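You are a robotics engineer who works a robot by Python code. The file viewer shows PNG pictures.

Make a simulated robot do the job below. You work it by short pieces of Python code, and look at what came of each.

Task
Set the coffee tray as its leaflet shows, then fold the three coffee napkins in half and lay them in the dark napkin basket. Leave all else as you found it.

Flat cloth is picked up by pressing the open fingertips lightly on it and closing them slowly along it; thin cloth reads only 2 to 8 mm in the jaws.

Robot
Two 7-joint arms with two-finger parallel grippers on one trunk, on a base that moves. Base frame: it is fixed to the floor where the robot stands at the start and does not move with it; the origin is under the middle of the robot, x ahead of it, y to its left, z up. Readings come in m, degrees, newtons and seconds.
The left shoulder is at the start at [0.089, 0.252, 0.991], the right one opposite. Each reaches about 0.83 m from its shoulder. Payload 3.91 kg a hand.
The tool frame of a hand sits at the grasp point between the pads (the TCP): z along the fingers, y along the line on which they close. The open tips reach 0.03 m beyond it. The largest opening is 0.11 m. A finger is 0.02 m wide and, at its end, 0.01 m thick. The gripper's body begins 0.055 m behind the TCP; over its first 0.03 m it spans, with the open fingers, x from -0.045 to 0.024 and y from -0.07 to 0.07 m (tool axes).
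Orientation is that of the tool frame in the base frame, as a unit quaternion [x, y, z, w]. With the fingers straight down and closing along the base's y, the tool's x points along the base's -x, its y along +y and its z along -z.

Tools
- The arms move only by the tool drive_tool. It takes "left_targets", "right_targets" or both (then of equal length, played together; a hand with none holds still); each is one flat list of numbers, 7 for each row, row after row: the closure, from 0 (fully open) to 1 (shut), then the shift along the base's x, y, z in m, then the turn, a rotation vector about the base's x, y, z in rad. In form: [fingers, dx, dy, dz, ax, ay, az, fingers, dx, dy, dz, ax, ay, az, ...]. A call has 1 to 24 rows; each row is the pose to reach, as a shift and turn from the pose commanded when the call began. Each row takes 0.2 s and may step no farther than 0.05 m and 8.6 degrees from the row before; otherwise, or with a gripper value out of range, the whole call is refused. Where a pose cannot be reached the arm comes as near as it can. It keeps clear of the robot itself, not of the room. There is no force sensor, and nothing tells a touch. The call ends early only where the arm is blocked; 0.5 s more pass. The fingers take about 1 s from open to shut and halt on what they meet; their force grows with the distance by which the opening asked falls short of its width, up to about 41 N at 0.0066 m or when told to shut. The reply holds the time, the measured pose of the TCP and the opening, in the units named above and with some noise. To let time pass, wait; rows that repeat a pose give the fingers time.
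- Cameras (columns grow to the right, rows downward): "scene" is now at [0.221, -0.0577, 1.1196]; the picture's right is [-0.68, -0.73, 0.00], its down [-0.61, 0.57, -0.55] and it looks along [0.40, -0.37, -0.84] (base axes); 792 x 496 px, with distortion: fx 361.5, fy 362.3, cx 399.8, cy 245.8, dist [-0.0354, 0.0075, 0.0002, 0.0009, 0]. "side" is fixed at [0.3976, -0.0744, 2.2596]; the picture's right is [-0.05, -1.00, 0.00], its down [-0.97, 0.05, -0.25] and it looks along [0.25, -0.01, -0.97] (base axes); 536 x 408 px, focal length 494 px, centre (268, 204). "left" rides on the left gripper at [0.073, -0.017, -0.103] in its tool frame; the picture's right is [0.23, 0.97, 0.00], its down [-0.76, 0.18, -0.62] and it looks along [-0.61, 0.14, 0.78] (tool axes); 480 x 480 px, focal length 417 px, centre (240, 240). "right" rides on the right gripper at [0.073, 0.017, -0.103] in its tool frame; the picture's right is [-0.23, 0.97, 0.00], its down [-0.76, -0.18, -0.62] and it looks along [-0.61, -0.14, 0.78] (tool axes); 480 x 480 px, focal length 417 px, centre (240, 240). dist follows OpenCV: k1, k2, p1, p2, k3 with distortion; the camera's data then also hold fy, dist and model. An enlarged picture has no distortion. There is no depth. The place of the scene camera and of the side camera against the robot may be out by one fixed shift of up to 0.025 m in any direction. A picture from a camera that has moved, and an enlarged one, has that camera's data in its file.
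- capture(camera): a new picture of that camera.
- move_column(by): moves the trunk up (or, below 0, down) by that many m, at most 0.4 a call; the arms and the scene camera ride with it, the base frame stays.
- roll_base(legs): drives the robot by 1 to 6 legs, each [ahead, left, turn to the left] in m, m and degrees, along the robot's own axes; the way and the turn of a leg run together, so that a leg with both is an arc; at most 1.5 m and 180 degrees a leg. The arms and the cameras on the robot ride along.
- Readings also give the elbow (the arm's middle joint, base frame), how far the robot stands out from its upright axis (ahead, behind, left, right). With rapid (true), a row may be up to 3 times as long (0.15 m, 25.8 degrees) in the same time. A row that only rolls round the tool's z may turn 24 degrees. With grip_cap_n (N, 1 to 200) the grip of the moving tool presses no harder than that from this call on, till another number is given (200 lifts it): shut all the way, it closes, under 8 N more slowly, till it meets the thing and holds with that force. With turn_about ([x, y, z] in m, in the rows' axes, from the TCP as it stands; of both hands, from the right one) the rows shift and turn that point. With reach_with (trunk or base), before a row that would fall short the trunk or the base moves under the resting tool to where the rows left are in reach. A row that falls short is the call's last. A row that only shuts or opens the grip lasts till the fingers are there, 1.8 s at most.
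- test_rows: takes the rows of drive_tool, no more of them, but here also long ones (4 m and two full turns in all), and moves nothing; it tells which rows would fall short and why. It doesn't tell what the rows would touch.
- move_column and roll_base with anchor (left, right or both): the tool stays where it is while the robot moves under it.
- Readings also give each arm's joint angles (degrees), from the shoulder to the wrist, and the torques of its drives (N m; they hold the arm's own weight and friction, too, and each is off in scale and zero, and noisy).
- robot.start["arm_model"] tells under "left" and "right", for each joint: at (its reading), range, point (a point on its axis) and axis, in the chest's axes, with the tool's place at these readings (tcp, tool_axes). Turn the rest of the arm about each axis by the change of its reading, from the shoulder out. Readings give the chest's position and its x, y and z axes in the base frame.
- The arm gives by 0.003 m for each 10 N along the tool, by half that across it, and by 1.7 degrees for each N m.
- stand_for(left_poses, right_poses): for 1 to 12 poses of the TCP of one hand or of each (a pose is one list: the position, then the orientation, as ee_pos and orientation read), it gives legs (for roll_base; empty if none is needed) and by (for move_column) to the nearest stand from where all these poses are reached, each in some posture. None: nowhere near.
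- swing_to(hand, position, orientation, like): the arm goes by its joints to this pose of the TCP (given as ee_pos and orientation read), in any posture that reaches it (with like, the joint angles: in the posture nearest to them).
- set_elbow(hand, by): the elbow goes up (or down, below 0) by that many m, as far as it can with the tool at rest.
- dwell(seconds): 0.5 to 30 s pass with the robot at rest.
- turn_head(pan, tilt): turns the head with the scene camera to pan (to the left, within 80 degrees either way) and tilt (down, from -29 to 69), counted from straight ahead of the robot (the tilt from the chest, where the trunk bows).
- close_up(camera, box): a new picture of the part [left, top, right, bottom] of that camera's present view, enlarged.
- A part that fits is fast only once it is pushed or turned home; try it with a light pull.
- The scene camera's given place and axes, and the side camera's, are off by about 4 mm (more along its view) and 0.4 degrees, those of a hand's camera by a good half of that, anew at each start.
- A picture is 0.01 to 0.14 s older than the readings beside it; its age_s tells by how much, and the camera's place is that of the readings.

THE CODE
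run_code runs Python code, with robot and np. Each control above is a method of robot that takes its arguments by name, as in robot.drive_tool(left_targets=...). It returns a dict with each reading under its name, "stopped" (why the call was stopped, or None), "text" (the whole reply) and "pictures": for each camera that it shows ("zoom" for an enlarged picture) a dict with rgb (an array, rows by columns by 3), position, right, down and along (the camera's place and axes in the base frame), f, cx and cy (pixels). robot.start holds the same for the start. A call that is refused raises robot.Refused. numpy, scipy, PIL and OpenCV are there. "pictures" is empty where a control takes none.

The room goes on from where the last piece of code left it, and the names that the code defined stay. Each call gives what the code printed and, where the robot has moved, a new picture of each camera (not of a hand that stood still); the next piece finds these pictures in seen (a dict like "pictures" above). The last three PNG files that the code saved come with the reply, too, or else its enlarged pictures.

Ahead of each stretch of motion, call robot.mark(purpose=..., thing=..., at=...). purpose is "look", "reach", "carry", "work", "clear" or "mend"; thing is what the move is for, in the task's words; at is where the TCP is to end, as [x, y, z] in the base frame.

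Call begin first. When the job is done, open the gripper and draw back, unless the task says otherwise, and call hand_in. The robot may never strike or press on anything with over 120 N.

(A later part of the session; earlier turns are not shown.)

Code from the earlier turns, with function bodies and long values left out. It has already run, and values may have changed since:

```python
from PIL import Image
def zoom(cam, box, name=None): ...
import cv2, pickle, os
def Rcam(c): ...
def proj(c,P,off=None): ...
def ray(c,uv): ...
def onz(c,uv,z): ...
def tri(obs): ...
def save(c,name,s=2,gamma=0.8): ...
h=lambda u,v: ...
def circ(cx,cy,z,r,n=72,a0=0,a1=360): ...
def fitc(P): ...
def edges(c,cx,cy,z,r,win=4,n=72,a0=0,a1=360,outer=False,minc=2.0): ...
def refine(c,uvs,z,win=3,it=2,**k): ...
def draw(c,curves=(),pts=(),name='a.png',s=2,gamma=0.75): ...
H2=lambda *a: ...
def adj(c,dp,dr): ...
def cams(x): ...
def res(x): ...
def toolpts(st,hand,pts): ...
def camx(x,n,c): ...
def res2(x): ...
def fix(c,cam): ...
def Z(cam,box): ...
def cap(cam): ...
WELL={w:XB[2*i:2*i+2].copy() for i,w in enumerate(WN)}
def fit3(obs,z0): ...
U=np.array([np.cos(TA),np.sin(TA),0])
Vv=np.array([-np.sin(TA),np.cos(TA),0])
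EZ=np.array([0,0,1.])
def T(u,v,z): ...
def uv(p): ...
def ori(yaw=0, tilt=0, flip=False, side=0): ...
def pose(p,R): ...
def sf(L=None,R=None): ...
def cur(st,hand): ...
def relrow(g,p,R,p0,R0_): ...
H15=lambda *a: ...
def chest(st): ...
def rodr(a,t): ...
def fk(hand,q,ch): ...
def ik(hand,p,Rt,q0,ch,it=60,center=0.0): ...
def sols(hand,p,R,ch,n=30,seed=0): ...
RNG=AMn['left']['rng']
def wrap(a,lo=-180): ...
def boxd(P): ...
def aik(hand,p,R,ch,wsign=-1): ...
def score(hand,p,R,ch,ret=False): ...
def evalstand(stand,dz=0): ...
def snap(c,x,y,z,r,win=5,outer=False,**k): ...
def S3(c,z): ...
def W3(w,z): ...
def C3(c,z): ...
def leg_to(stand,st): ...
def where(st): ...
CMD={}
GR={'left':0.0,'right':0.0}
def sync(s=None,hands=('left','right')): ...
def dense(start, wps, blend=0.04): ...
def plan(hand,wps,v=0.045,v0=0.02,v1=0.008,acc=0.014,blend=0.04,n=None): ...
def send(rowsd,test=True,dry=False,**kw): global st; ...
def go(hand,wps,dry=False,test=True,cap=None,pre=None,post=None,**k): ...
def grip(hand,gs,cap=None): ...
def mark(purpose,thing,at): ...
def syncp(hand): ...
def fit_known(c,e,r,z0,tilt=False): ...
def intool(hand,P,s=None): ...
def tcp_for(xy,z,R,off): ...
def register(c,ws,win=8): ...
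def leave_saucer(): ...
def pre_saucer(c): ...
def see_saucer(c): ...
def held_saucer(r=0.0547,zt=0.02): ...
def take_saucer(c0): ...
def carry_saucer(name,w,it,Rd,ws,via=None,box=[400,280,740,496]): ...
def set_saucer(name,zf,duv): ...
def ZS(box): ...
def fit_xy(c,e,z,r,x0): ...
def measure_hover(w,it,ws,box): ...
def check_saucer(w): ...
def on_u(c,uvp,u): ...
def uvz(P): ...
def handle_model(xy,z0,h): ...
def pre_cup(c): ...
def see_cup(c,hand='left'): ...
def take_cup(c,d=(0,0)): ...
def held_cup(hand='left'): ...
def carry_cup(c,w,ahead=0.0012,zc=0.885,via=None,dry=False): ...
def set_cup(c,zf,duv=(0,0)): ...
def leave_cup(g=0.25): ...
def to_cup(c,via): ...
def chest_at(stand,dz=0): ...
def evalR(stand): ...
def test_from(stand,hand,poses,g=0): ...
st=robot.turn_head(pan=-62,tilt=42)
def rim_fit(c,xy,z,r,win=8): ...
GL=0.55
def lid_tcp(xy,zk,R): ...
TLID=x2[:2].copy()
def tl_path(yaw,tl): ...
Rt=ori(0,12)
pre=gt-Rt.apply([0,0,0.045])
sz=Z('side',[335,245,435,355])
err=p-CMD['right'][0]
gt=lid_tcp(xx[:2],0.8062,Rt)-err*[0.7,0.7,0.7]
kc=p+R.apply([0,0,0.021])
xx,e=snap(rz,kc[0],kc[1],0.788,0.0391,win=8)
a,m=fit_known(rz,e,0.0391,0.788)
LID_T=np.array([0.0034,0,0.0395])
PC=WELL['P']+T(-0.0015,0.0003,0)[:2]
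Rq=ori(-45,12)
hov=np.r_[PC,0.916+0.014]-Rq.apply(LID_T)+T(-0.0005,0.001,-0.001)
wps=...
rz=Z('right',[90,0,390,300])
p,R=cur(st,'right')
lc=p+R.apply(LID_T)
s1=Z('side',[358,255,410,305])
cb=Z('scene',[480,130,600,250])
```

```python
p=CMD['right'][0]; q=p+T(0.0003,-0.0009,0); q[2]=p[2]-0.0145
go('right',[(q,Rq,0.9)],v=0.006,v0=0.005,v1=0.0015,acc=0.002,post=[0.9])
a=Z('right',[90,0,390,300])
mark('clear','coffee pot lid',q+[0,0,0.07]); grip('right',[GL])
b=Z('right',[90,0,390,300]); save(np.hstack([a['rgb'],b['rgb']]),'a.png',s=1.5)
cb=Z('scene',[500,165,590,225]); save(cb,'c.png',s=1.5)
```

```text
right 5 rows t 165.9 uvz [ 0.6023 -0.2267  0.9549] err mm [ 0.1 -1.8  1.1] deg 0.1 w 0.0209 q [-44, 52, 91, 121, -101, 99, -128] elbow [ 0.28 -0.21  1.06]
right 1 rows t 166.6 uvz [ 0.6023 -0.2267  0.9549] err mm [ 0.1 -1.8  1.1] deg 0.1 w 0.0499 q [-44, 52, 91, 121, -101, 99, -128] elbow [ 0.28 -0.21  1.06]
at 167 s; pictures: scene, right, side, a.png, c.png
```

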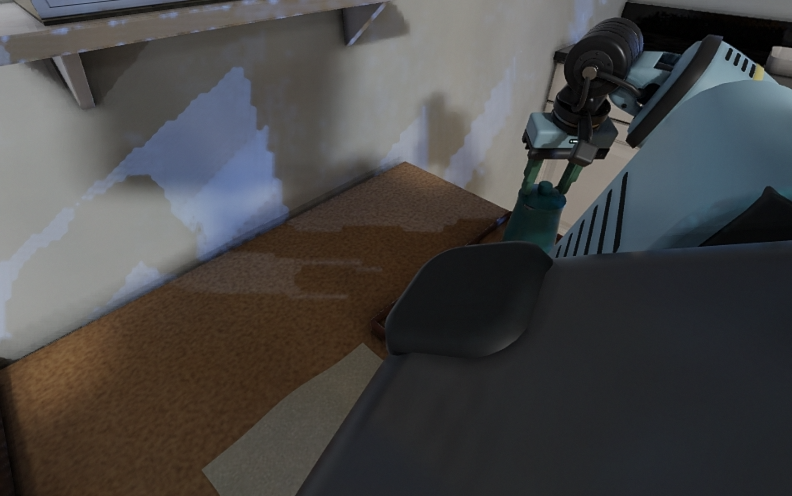

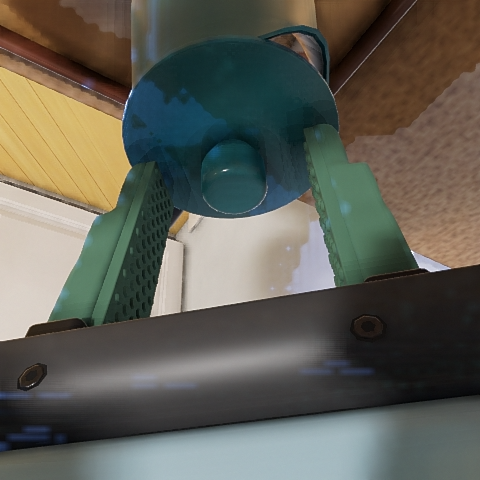

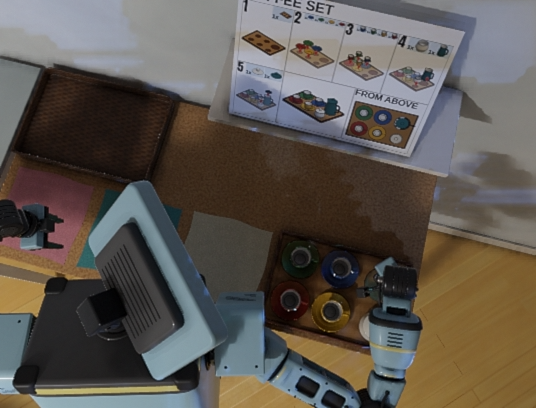

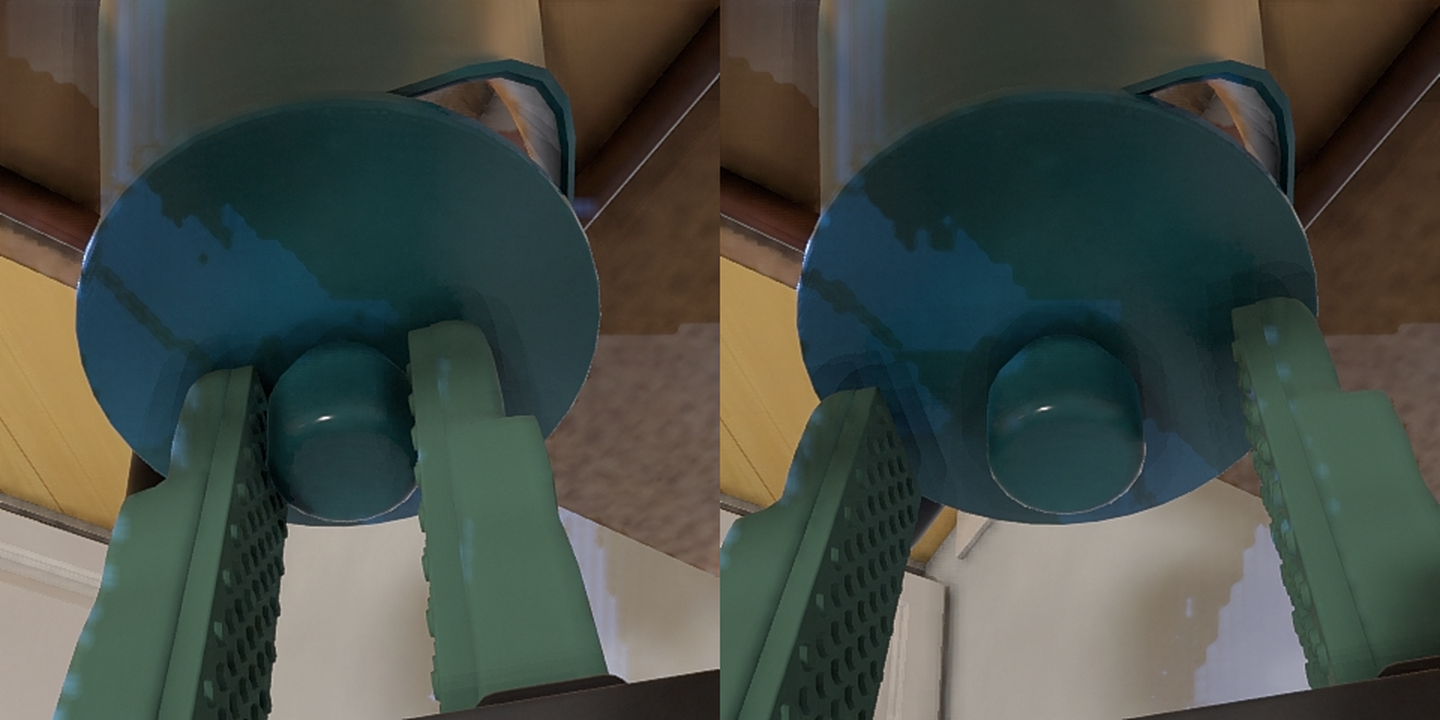

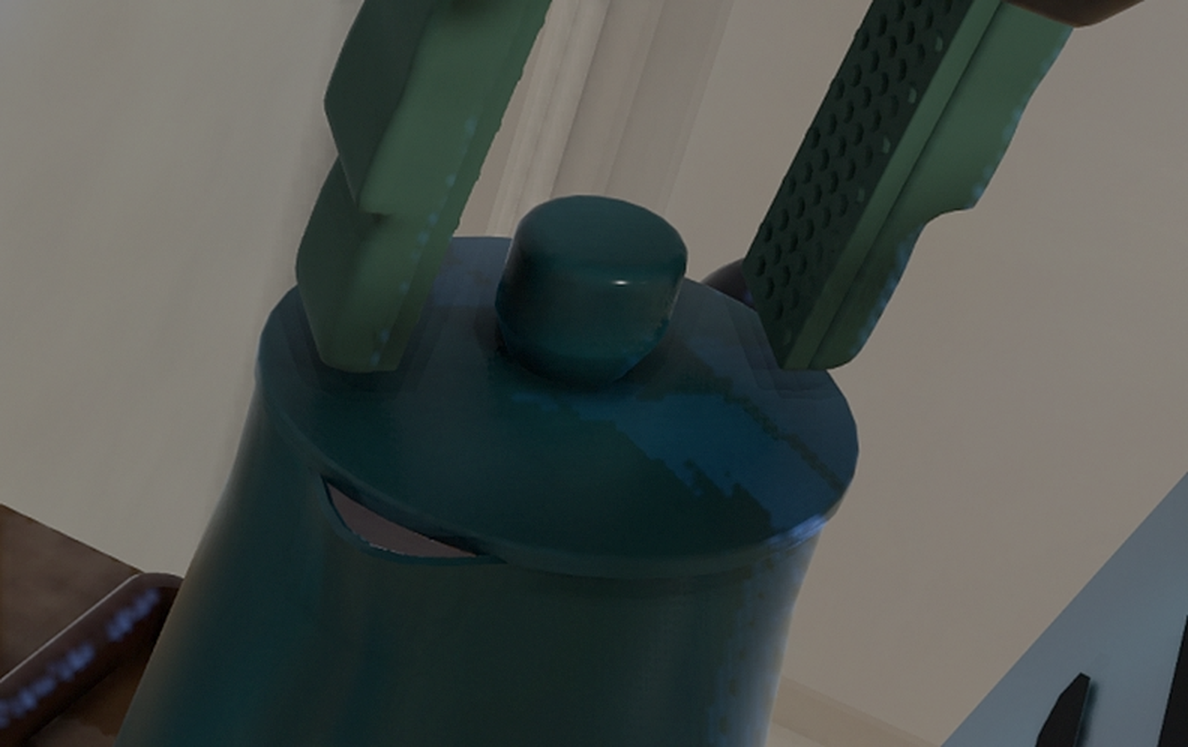

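```python
p,R=CMD['right']
go('right',[(p+T(-0.02,0.005,0.075),R,GL)],v=0.03,v0=0.012,v1=0.012)
sz=Z('side',[262,218,425,365]); save(sz,'a.png')
STAND3=(0.2,0.37,0); ch3=chest_at(STAND3)
q0=np.array(st['right_joint angles'])
def pick_sol(hand,p,R,ch,dz=0.03,wsign=-1):
    r=aik(hand,p,R,ch,wsign)
    if r is None: return None
    q,El,m,cl=r; W=p-R.apply([0,0,0.19])
    i=np.argmin(np.abs(El[:,2]-min(W[2]+dz,1.08))+(q[:,2]>0)*1+(m<0)*1); return q[i],El[i],m[i],cl[i]
np.set_printoptions(precision=2)
for pe in (T(.55,.12,.93),T(.55,.05,.97)):
    q1,El,m,cl=pick_sol('right',pe,ori(90,8),ch3); print(q1.round(),uvz(El),m,cl)
    for t in np.linspace(0,1,9):
        tp,Rm,pts,_=fk('right',q0+(q1-q0)*t,ch3); print('  ',uvz(tp),'elbow',uvz(pts[3]),'wrist',uvz(pts[5]))
np.set_printoptions(precision=4)
```

```text
right 4 rows t 167.9 uvz [ 0.582  -0.2186  1.0302] err mm [0.8 1.3 1.4] deg 0.1 w 0.0499 q [-49, 54, 106, 121, -93, 109, -128] elbow [ 0.28 -0.22  1.08]
[104.  68. -70. 139.  93. -90. -20.] [ 0.42 -0.18  1.08] 4.911119574855462 0.11608251543531029
   [ 0.39 -0.25  1.03] elbow [ 0.1  -0.17  1.08] wrist [ 0.37 -0.22  1.22]
   [ 0.5  -0.14  1.01] elbow [ 0.13 -0.17  1.02] wrist [ 0.41 -0.21  1.15]
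   [ 0.57 -0.03  1.08] elbow [ 0.18 -0.18  0.98] wrist [ 0.46 -0.18  1.11]
   [0.61 0.02 1.16] elbow [ 0.24 -0.18  0.95] wrist [ 0.5  -0.12  1.1 ]
   [0.66 0.04 1.2 ] elbow [ 0.29 -0.18  0.95] wrist [ 0.54 -0.06  1.1 ]
   [0.71 0.09 1.17] elbow [ 0.34 -0.18  0.97] wrist [ 0.56 -0.01  1.11]
   [0.72 0.14 1.08] elbow [ 0.38 -0.18  1.  ] wrist [0.56 0.04 1.12]
   [0.66 0.16 0.98] elbow [ 0.41 -0.18  1.03] wrist [0.56 0.08 1.12]
   [0.55 0.12 0.93] elbow [ 0.42 -0.18  1.08] wrist [0.55 0.09 1.12]
[ 92.  79. -48. 135. 101. -97. -34.] [ 0.36 -0.2   1.08] 8.636330294177014 0.16453958179637557
   [ 0.39 -0.25  1.03] elbow [ 0.1  -0.17  1.08] wrist [ 0.37 -0.22  1.22]
   [ 0.51 -0.14  1.02] elbow [ 0.13 -0.18  1.03] wrist [ 0.41 -0.21  1.17]
   [ 0.57 -0.04  1.1 ] elbow [ 0.18 -0.18  0.99] wrist [ 0.45 -0.18  1.14]
   [ 0.61 -0.    1.19] elbow [ 0.23 -0.19  0.98] wrist [ 0.5  -0.14  1.13]
   [0.66 0.   1.23] elbow [ 0.28 -0.19  0.98] wrist [ 0.53 -0.09  1.13]
   [0.72 0.02 1.19] elbow [ 0.32 -0.2   1.  ] wrist [ 0.55 -0.05  1.14]
   [0.73 0.05 1.11] elbow [ 0.34 -0.2   1.02] wrist [ 0.56 -0.01  1.15]
   [0.67 0.07 1.01] elbow [ 0.36 -0.2   1.05] wrist [0.56 0.01 1.16]
   [0.55 0.05 0.97] elbow [ 0.36 -0.2   1.08] wrist [0.55 0.02 1.16]
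at 168 s; pictures: scene, right, side, a.png
```

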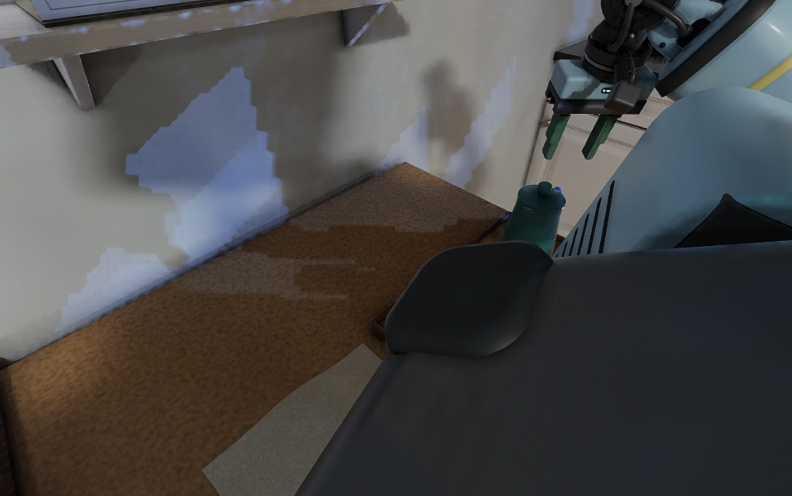

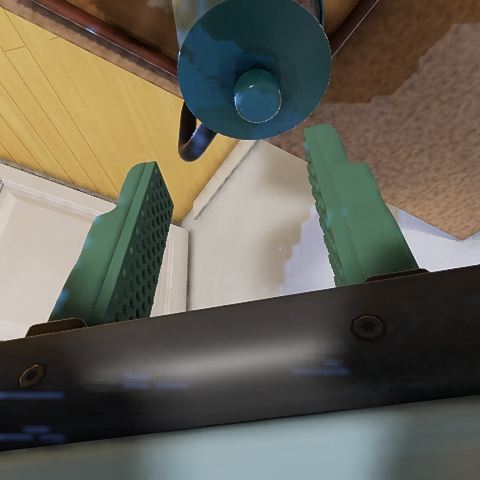

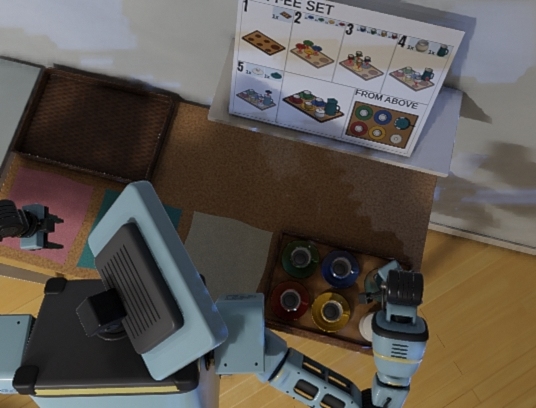

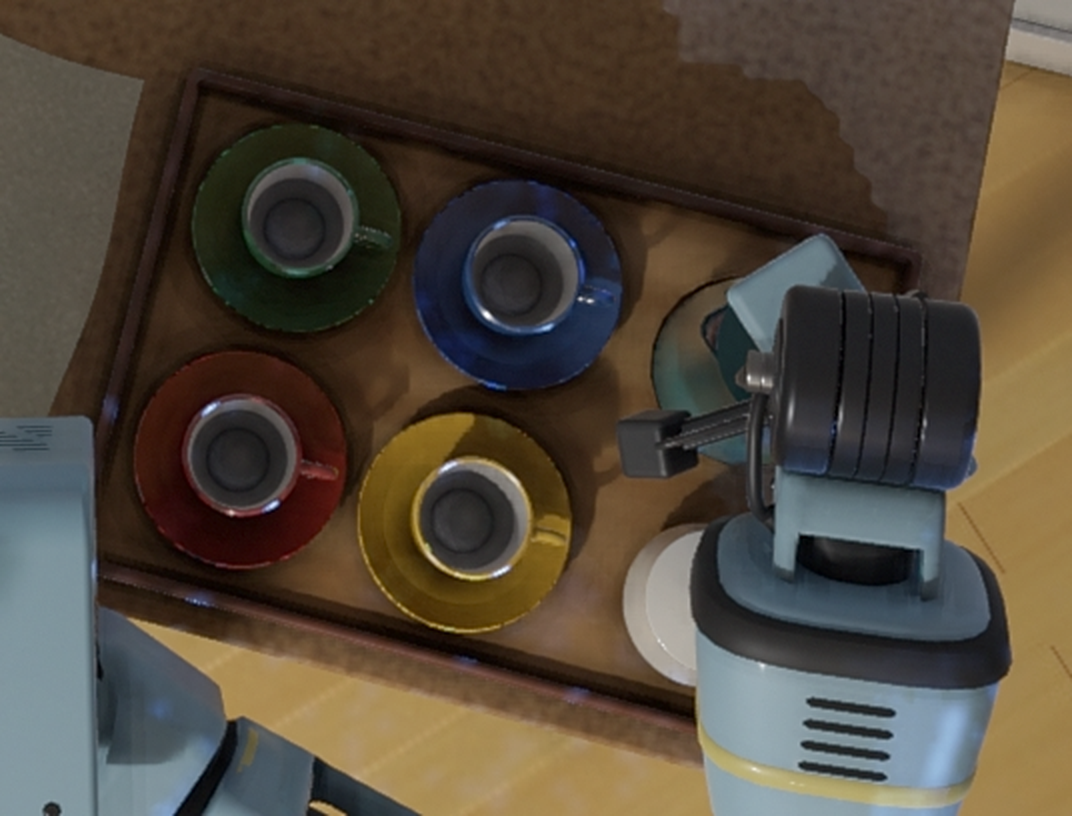

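```python
STAND3=(0.16,0.35,0); mark('reach','beige napkin',T(.555,.16,.81))
leg=leg_to(STAND3,st); print(leg)
st=robot.roll_base(legs=[leg]); print(st['stopped'],where(st))
st=robot.turn_head(pan=0,tilt=50); sync(); print(uvz(CMD['left'][0]),uvz(CMD['right'][0]))
c7=cap('scene'); save(c7,'a.png')
```

```text
[-0.06646749653307785, 0.03194394073328199, -15.950000000000001]
None [ 0.1627  0.3527 -0.05  ]
[0.5204 0.6161 0.9346] [ 0.3477 -0.2741  1.0296]
at 171 s; pictures: scene, right, left, side, a.png
```

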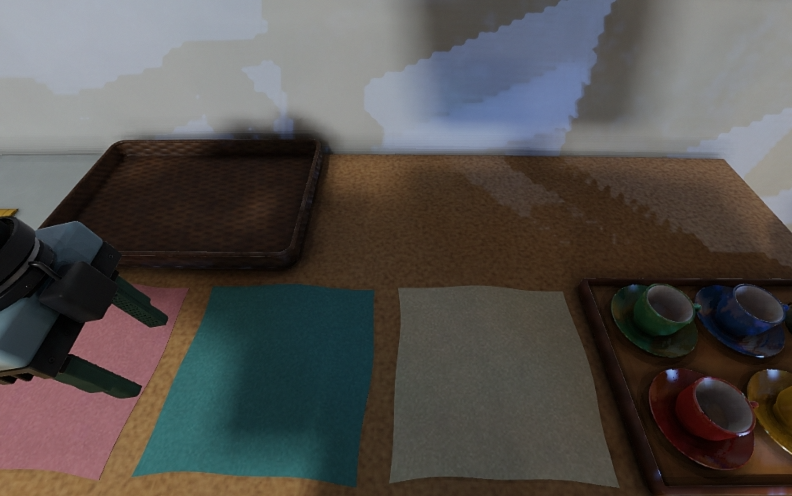

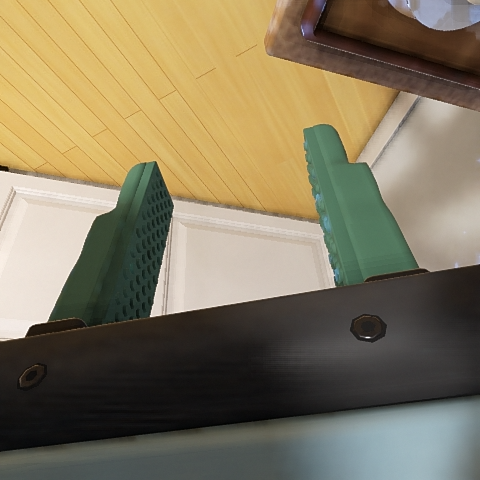

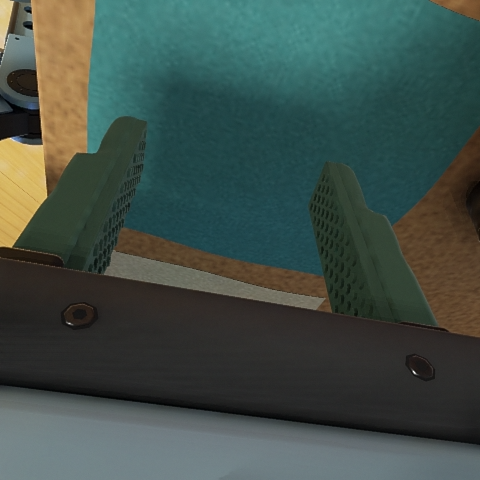

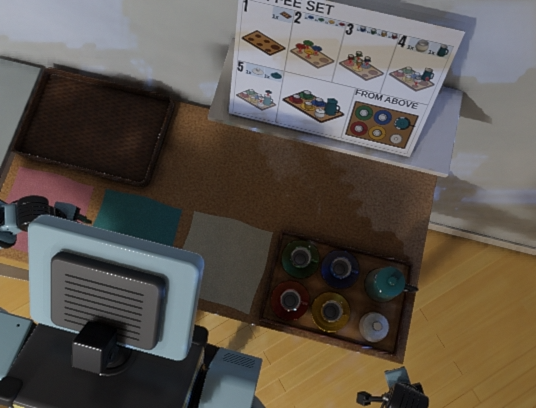

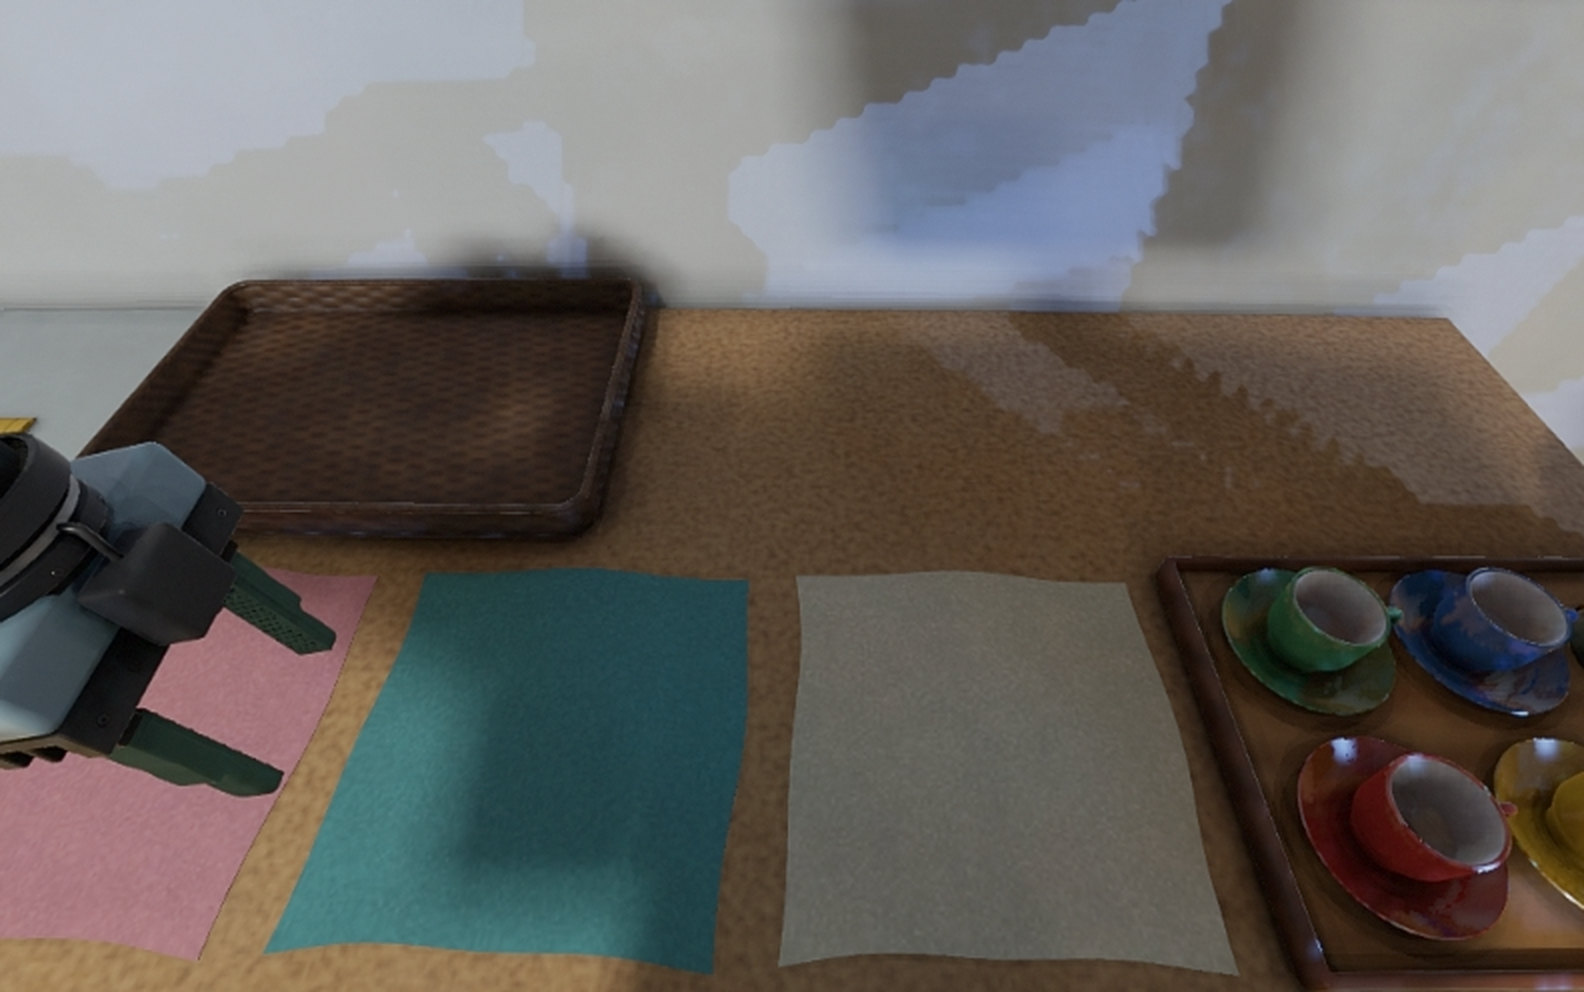

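```python
def ortho(c,u0,u1,v0,v1,z,res=0.0005,name=None,grid=0.05,gamma=0.7,marks=()):
    us=np.arange(u1,u0,-res); vs=np.arange(v1,v0,-res); UU,VV=np.meshgrid(us,vs,indexing='ij')
    P=UU[...,None]*U+VV[...,None]*Vv+z*EZ; q=proj(c,P.reshape(-1,3)).reshape(len(us),len(vs),2).astype(np.float32)-0.5
    im=cv2.remap(c['rgb'],q[...,0],q[...,1],cv2.INTER_CUBIC); raw=im.copy()
    im=(255*(im/255.)**gamma).astype(np.uint8)
    if name:
        for g in np.arange(np.ceil(u0/grid)*grid,u1,grid):
            y=int(round((u1-g)/res)); cv2.line(im,(0,y),(12,y),(255,255,0),1); cv2.putText(im,'%.2f'%g,(14,y+4),0,0.4,(255,255,0),1)
            for k in np.arange(np.ceil(v0/grid)*grid,v1,grid): cv2.circle(im,(int(round((v1-k)/res)),y),1,(255,255,0),-1)
        for g in np.arange(np.ceil(v0/grid)*grid,v1,grid):
            x=int(round((v1-g)/res)); cv2.line(im,(x,0),(x,12),(255,255,0),1); cv2.putText(im,'%.2f'%g,(x-14,24),0,0.4,(255,255,0),1)
        for m in marks: cv2.circle(im,(int(round((v1-m[1])/res)),int(round((u1-m[0])/res))),4,(255,0,255),1)
        Image.fromarray(im).save(name)
    return raw,us,vs
cn=Z('scene',[110,200,660,496]); raw,us,vs=ortho(cn,0.40,0.72,0.09,0.70,0.781,name='a.png')
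cbk=Z('scene',[20,110,350,300]); ortho(cbk,0.68,1.05,0.48,0.98,0.786,name='b.png',gamma=0.5)
sz=Z('side',[262,218,425,365]); save(sz,'c.png')
```

```text
at 171 s; pictures: a.png, b.png, c.png
```

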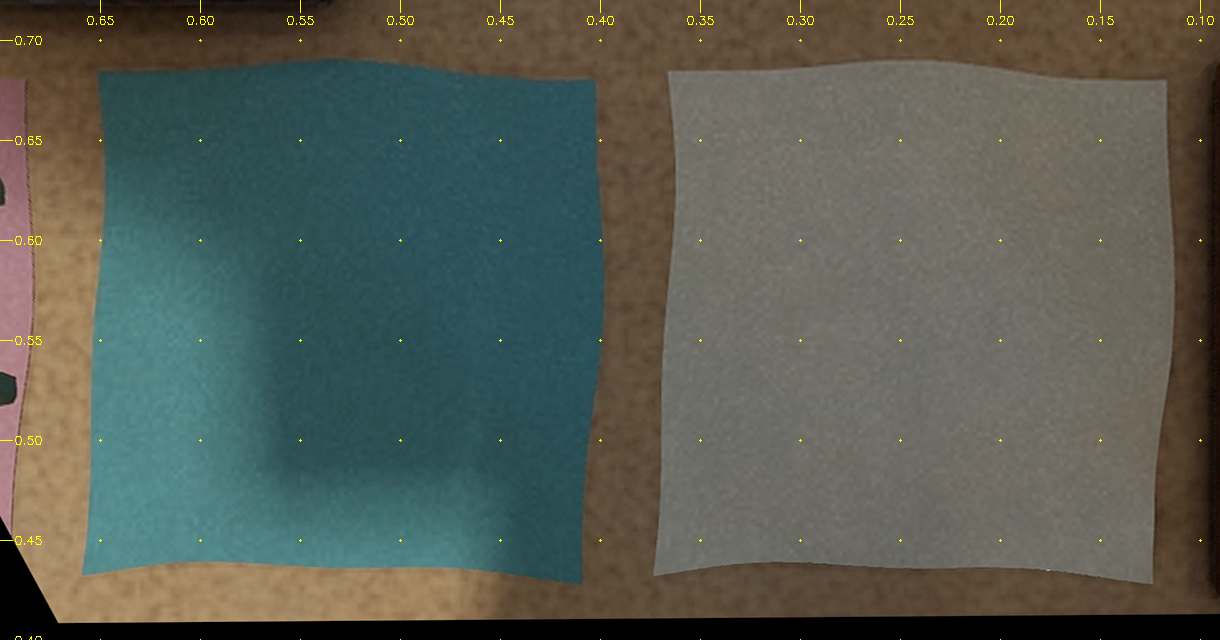

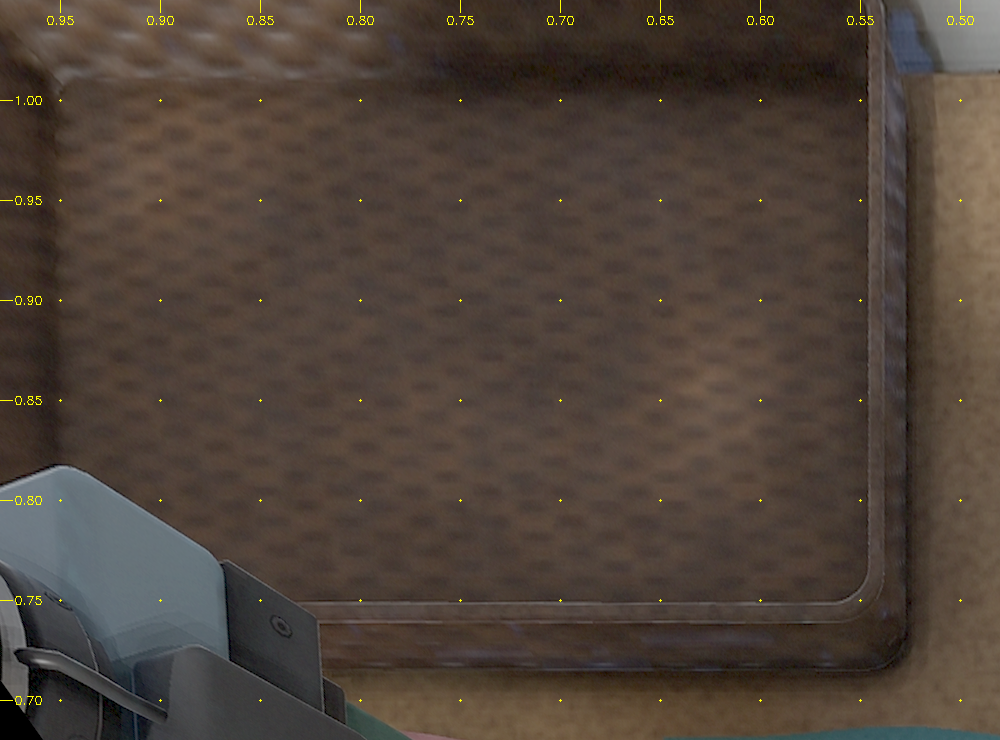

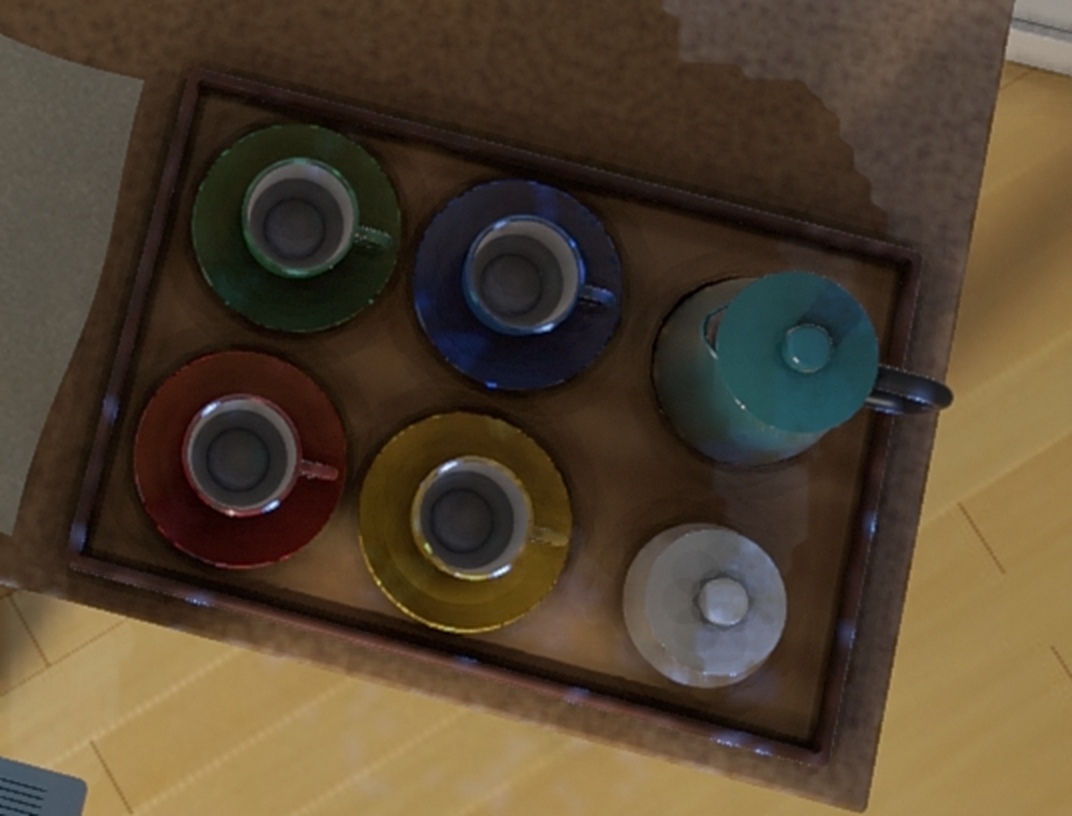

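```python
c=cap('side'); save(c,'a_side.png',2)
c2=cap('scene'); save(c2,'a_scene.png',1.5)
print(st.keys())
```

```text
dict_keys(['stopped', 'text', 'time_s', 'left_ee_pos', 'left_orientation', 'left_gripper_width', 'left_joint angles', 'left_joint torques', 'left_elbow', 'right_ee_pos', 'right_orientation', 'right_gripper_width', 'right_joint angles', 'right_joint torques', 'right_elbow', 'trunk travel left (down, up)', 'robot x, y, heading', 'stands out', 'chest position', 'chest axes', 'head pan, tilt', 'pictures'])
at 171 s; pictures: a_side.png, a_scene.png
```

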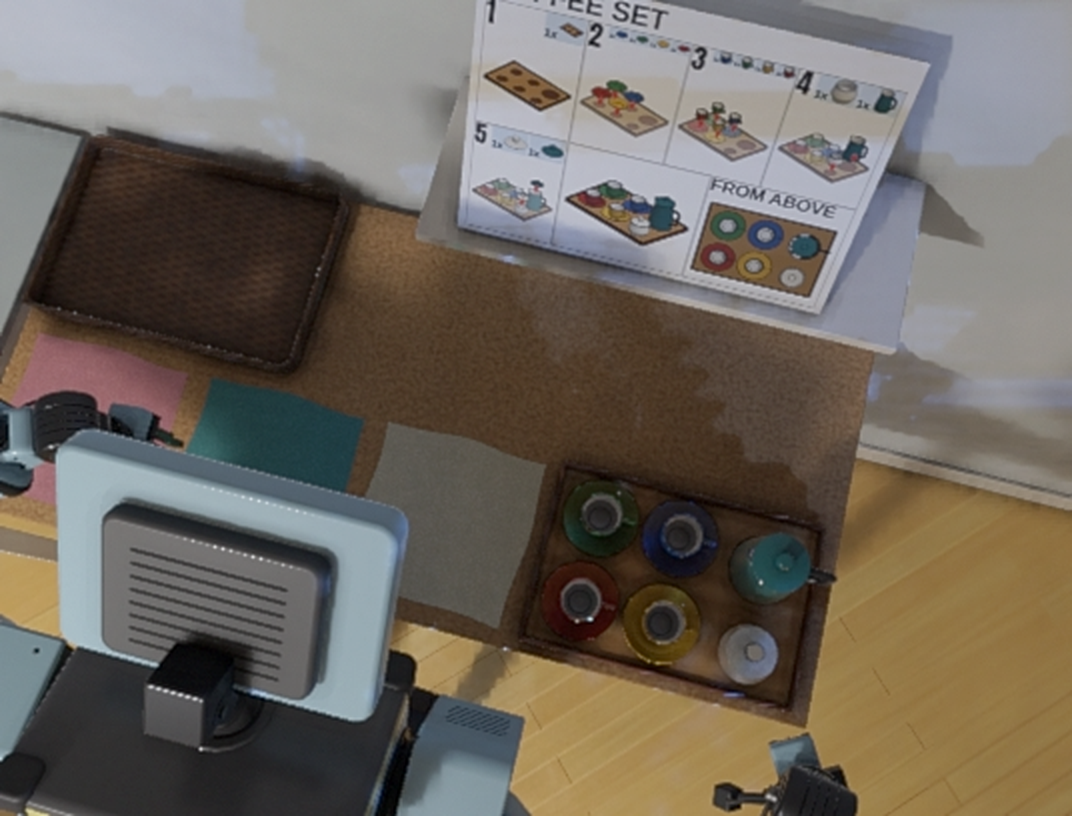

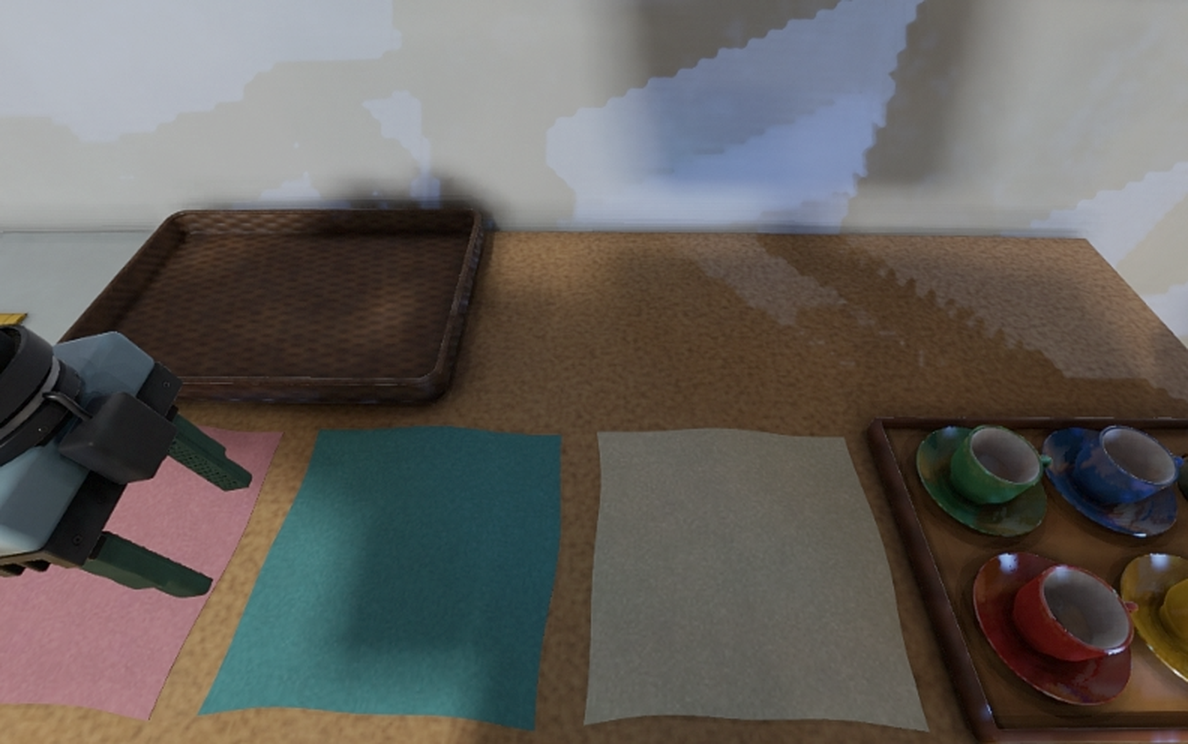

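```python
print(where(st), st['trunk travel left (down, up)'], st['chest position'], st['chest axes'])
print(np.round(st['right_joint angles']), np.round(st['left_joint angles']))
print(RNG)
ch=chest_at(tuple(where(st)))
for p,R in [(T(.55,.08,1.0),ori(90,8)),(T(.55,.12,.98),ori(90,5)),(T(.557,.16,.81),ori(90,0)),(T(.557,.16,.95),ori(90,0))]:
    s=pick_sol('right',p,R,ch); print(uvz(p), s[0].round(), uvz(s[1]), s[2:])
for p,R in [(T(.561,.325,.81),ori(-90,0)),(T(.561,.325,.95),ori(-90,0))]:
    s=pick_sol('left',p,R,ch); print(uvz(p), s[0].round(), uvz(s[1]), s[2:])
```

```text
[ 0.1625  0.3528 -0.05  ] [-0.37, 0.145] [0.3083, 0.2701, 1.1152] [[0.8311, -0.2618, -0.4907], [0.3004, 0.9538, 0.0], [0.468, -0.1474, 0.8714]]
[ -49.   54.  107.  121.  -93.  109. -128.] [107.  74. -73. 137.  96. -85. -24.]
[[ -66.  170.]
 [ -23.  147.]
 [-147.  147.]
 [   2.  144.]
 [-164.  164.]
 [-115.  115.]
 [-172.  172.]]
[0.55 0.08 1.  ] [ 104.   65.  -56.  129.  102. -103.  -25.] [ 0.3962 -0.1907  1.0794] (np.float64(12.255860452972826), np.float64(0.15261748941388828))
[0.55 0.12 0.98] [ 105.   57.  -61.  130.   97. -103.  -17.] [ 0.434  -0.1648  1.0707] (np.float64(11.585461620607433), np.float64(0.13529073583270995))
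[0.557 0.16  0.81 ] [103.  49. -92. 126.  73. -85. -12.] [ 0.4635 -0.1318  1.0358] (np.float64(18.357483343062896), np.float64(0.12607214121043583))
[0.557 0.16  0.95 ] [ 110.   48.  -73.  129.   92. -102.  -10.] [ 0.4738 -0.1298  1.0751] (np.float64(12.962178947711209), np.float64(0.12503859827912897))
[0.561 0.325 0.81 ] [106.  10. -94. 104.  75. -87.   4.] [0.556  0.6325 1.0242] (np.float64(28.09240850975911), np.float64(0.04299883770983669))
[0.561 0.325 0.95 ] [ 113.    9.  -77.  106.   87. -103.    6.] [0.5651 0.6262 1.0734] (np.float64(12.156346064724843), np.float64(0.037727380747902856))
at 171 s; pictures: none, as the robot has not moved
```

```python
chn=(np.array(st['chest position']),np.array(st['chest axes']).T)
q0=np.array(st['right_joint angles'])
for p,R in [(T(.55,.08,1.0),ori(90,8)),(T(.55,.12,.99),ori(90,8))]:
    q1=pick_sol('right',p,R,ch)[0]
    print('to',uvz(p),q1.round())
    for t in np.linspace(0,1,11):
        tp,ta,pts,_=fk('right',q0+(q1-q0)*t,chn)
        a=CMD['right'][0]; d=p-a; s=np.clip((tp-a)@d/(d@d),0,1)
        print(round(t,1),'tcp',uvz(tp).round(2),'el',uvz(pts[3]).round(2),'wr',uvz(pts[5]).round(2),'dev',np.linalg.norm(tp-a-s*d).round(2))
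```

```text
to [0.55 0.08 1.  ] [ 104.   65.  -56.  129.  102. -103.  -25.]
0.0 tcp [ 0.35 -0.27  1.03] el [ 0.06 -0.19  1.08] wr [ 0.33 -0.24  1.22] dev 0.0
0.1 tcp [ 0.44 -0.19  1.01] el [ 0.08 -0.19  1.03] wr [ 0.35 -0.24  1.17] dev 0.04
0.2 tcp [ 0.51 -0.1   1.06] el [ 0.12 -0.19  0.99] wr [ 0.39 -0.23  1.13] dev 0.08
0.3 tcp [ 0.55 -0.06  1.14] el [ 0.16 -0.19  0.96] wr [ 0.43 -0.2   1.11] dev 0.15
0.4 tcp [ 0.59 -0.06  1.21] el [ 0.21 -0.19  0.95] wr [ 0.47 -0.17  1.11] dev 0.22
0.5 tcp [ 0.64 -0.06  1.23] el [ 0.25 -0.19  0.94] wr [ 0.5  -0.12  1.12] dev 0.26
0.6 tcp [ 0.69 -0.03  1.21] el [ 0.3  -0.19  0.96] wr [ 0.53 -0.08  1.13] dev 0.27
0.7 tcp [0.72 0.03 1.15] el [ 0.34 -0.19  0.98] wr [ 0.54 -0.04  1.15] dev 0.23
0.8 tcp [0.7  0.08 1.08] el [ 0.37 -0.19  1.01] wr [0.55 0.   1.16] dev 0.17
0.9 tcp [0.64 0.1  1.02] el [ 0.38 -0.19  1.04] wr [0.55 0.03 1.18] dev 0.09
1.0 tcp [0.55 0.08 1.  ] el [ 0.39 -0.19  1.08] wr [0.55 0.05 1.19] dev 0.0
to [0.55 0.12 0.99] [ 108.   59.  -62.  130.  100. -100.  -19.]
0.0 tcp [ 0.35 -0.27  1.03] el [ 0.06 -0.19  1.08] wr [ 0.33 -0.24  1.22] dev 0.0
0.1 tcp [ 0.44 -0.19  1.01] el [ 0.08 -0.19  1.03] wr [ 0.35 -0.24  1.17] dev 0.04
0.2 tcp [ 0.51 -0.1   1.06] el [ 0.11 -0.19  0.98] wr [ 0.38 -0.23  1.13] dev 0.08
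0.3 tcp [ 0.55 -0.06  1.13] el [ 0.16 -0.19  0.95] wr [ 0.43 -0.2   1.1 ] dev 0.15
0.4 tcp [ 0.59 -0.05  1.19] el [ 0.21 -0.19  0.93] wr [ 0.47 -0.16  1.09] dev 0.22
0.5 tcp [ 0.64 -0.04  1.22] el [ 0.26 -0.18  0.93] wr [ 0.51 -0.11  1.1 ] dev 0.27
0.6 tcp [ 0.69 -0.01  1.2 ] el [ 0.31 -0.18  0.94] wr [ 0.53 -0.06  1.12] dev 0.27
0.7 tcp [0.72 0.06 1.15] el [ 0.35 -0.18  0.96] wr [ 0.55 -0.01  1.14] dev 0.24
0.8 tcp [0.7  0.13 1.08] el [ 0.39 -0.18  1.  ] wr [0.55 0.03 1.15] dev 0.17
0.9 tcp [0.63 0.15 1.02] el [ 0.41 -0.17  1.04] wr [0.55 0.07 1.17] dev 0.09
1.0 tcp [0.55 0.12 0.99] el [ 0.42 -0.17  1.08] wr [0.55 0.09 1.18] dev 0.0
at 171 s; pictures: none, as the robot has not moved
```

```python
mark('reach','beige coffee napkin',T(.557,.16,.808))
done=False
for p,R in [(T(.55,.12,.99),ori(90,8)),(T(.55,.08,1.0),ori(90,8)),(T(.58,.10,1.03),ori(90,20))]:
    q1=pick_sol('right',p,R,ch)[0]
    try:
        r=robot.swing_to(hand='right',position=[float(a) for a in p],orientation=[float(a) for a in R.as_quat()],like=[float(a) for a in q1])
        st=r; done=True; print(r['text'][:900]); sync(hands=('right',)); print(uvz(CMD['right'][0]), np.round(st['right_joint angles'])); tgt=(p,R); break
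    except robot.Refused as e: print('refused',e)
```

```text
time_s: 177.9
left_ee_pos: [0.6812, 0.4318, 0.9346]
left_orientation: [0.783, 0.613, -0.083, 0.064]
left_gripper_width: 0.0609
left_joint angles: [107.4, 73.7, -73.4, 136.8, 96.4, -85.0, -23.6]
left_joint torques: [11.45, 2.05, 8.47, -0.03, 0.29, 0.03, -0.15]
left_elbow: [0.6076, 0.7649, 1.0884]
right_ee_pos: [0.5611, -0.0501, 0.9895]
right_orientation: [-0.592, 0.803, 0.04, 0.055]
right_gripper_width: 0.0499
right_joint angles: [105.8, 57.8, -59.4, 129.7, 99.3, -101.8, -18.5]
right_joint torques: [12.38, 1.41, 7.21, -0.1, 0.2, -0.03, -0.06]
right_elbow: [0.3567, -0.2897, 1.071]
trunk travel left (down, up): [-0.37, 0.145]
robot x, y, heading: [0.2608, 0.2878, -17.5]
stands out: [0.445, 0.301, 0.632, 0.592]
chest position: [0.3083, 0.2703, 1.1153]
chest axes: [[0.8312, -0.2618, -0.4905], [0.3004, 0.9538, -0.0001], [0.4679, -0.1472, 0.8714]]
head pan, tilt: [0.1, 50.1]
[0.5503 0.1205 0.9895] [ 106.   58.  -59.  130.   99. -102.  -18.]
at 178 s; pictures: scene, right, side
```

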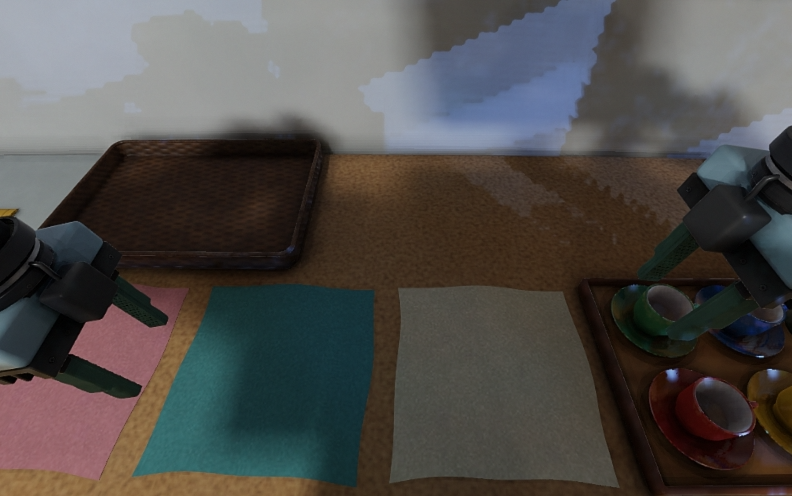

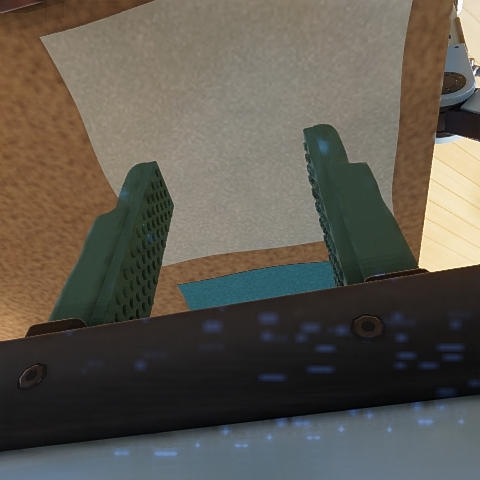

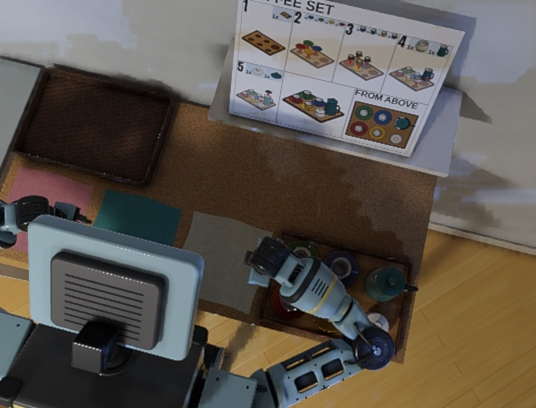

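```python
CMD['right']=tgt; GR['right']=0.55
cr=cap('right'); cs=cap('scene')
mk=[(.561,.325),(.557,.16),(0.6845,0.366),(0.680,0.117),(0.4325,0.373),(0.428,0.124)]
ortho(cr,0.38,0.74,0.07,0.45,0.781,name='o_r.png',marks=mk)
ortho(cs,0.38,0.74,0.07,0.72,0.781,name='o_s.png',marks=mk)
def two(wl,wr,n=None,dry=False,test=True,post=None,kw=None,**k):
    a=plan('left',wl,**k); b=plan('right',wr,**k); n=n or max(len(a),len(b))
    a=plan('left',wl,n=n,**k); b=plan('right',wr,n=n,**k)
    if post is not None:
        for g in post: a=np.vstack([a,np.r_[g,a[-1,1:]]]); b=np.vstack([b,np.r_[g,b[-1,1:]]])
    send({'left':a,'right':b},test=test,dry=dry,**(kw or {}))
two([(T(.561,.325,.87),ori(-90,0),.55),(T(.561,.325,.809),ori(-90,0),.55)],[(T(.557,.16,.87),ori(90,0),.55),(T(.557,.16,.809),ori(90,0),.55)],dry=True)
```

```text
10 rows: every row is in reach
at 178 s; pictures: scene, side, o_r.png, o_s.png
```

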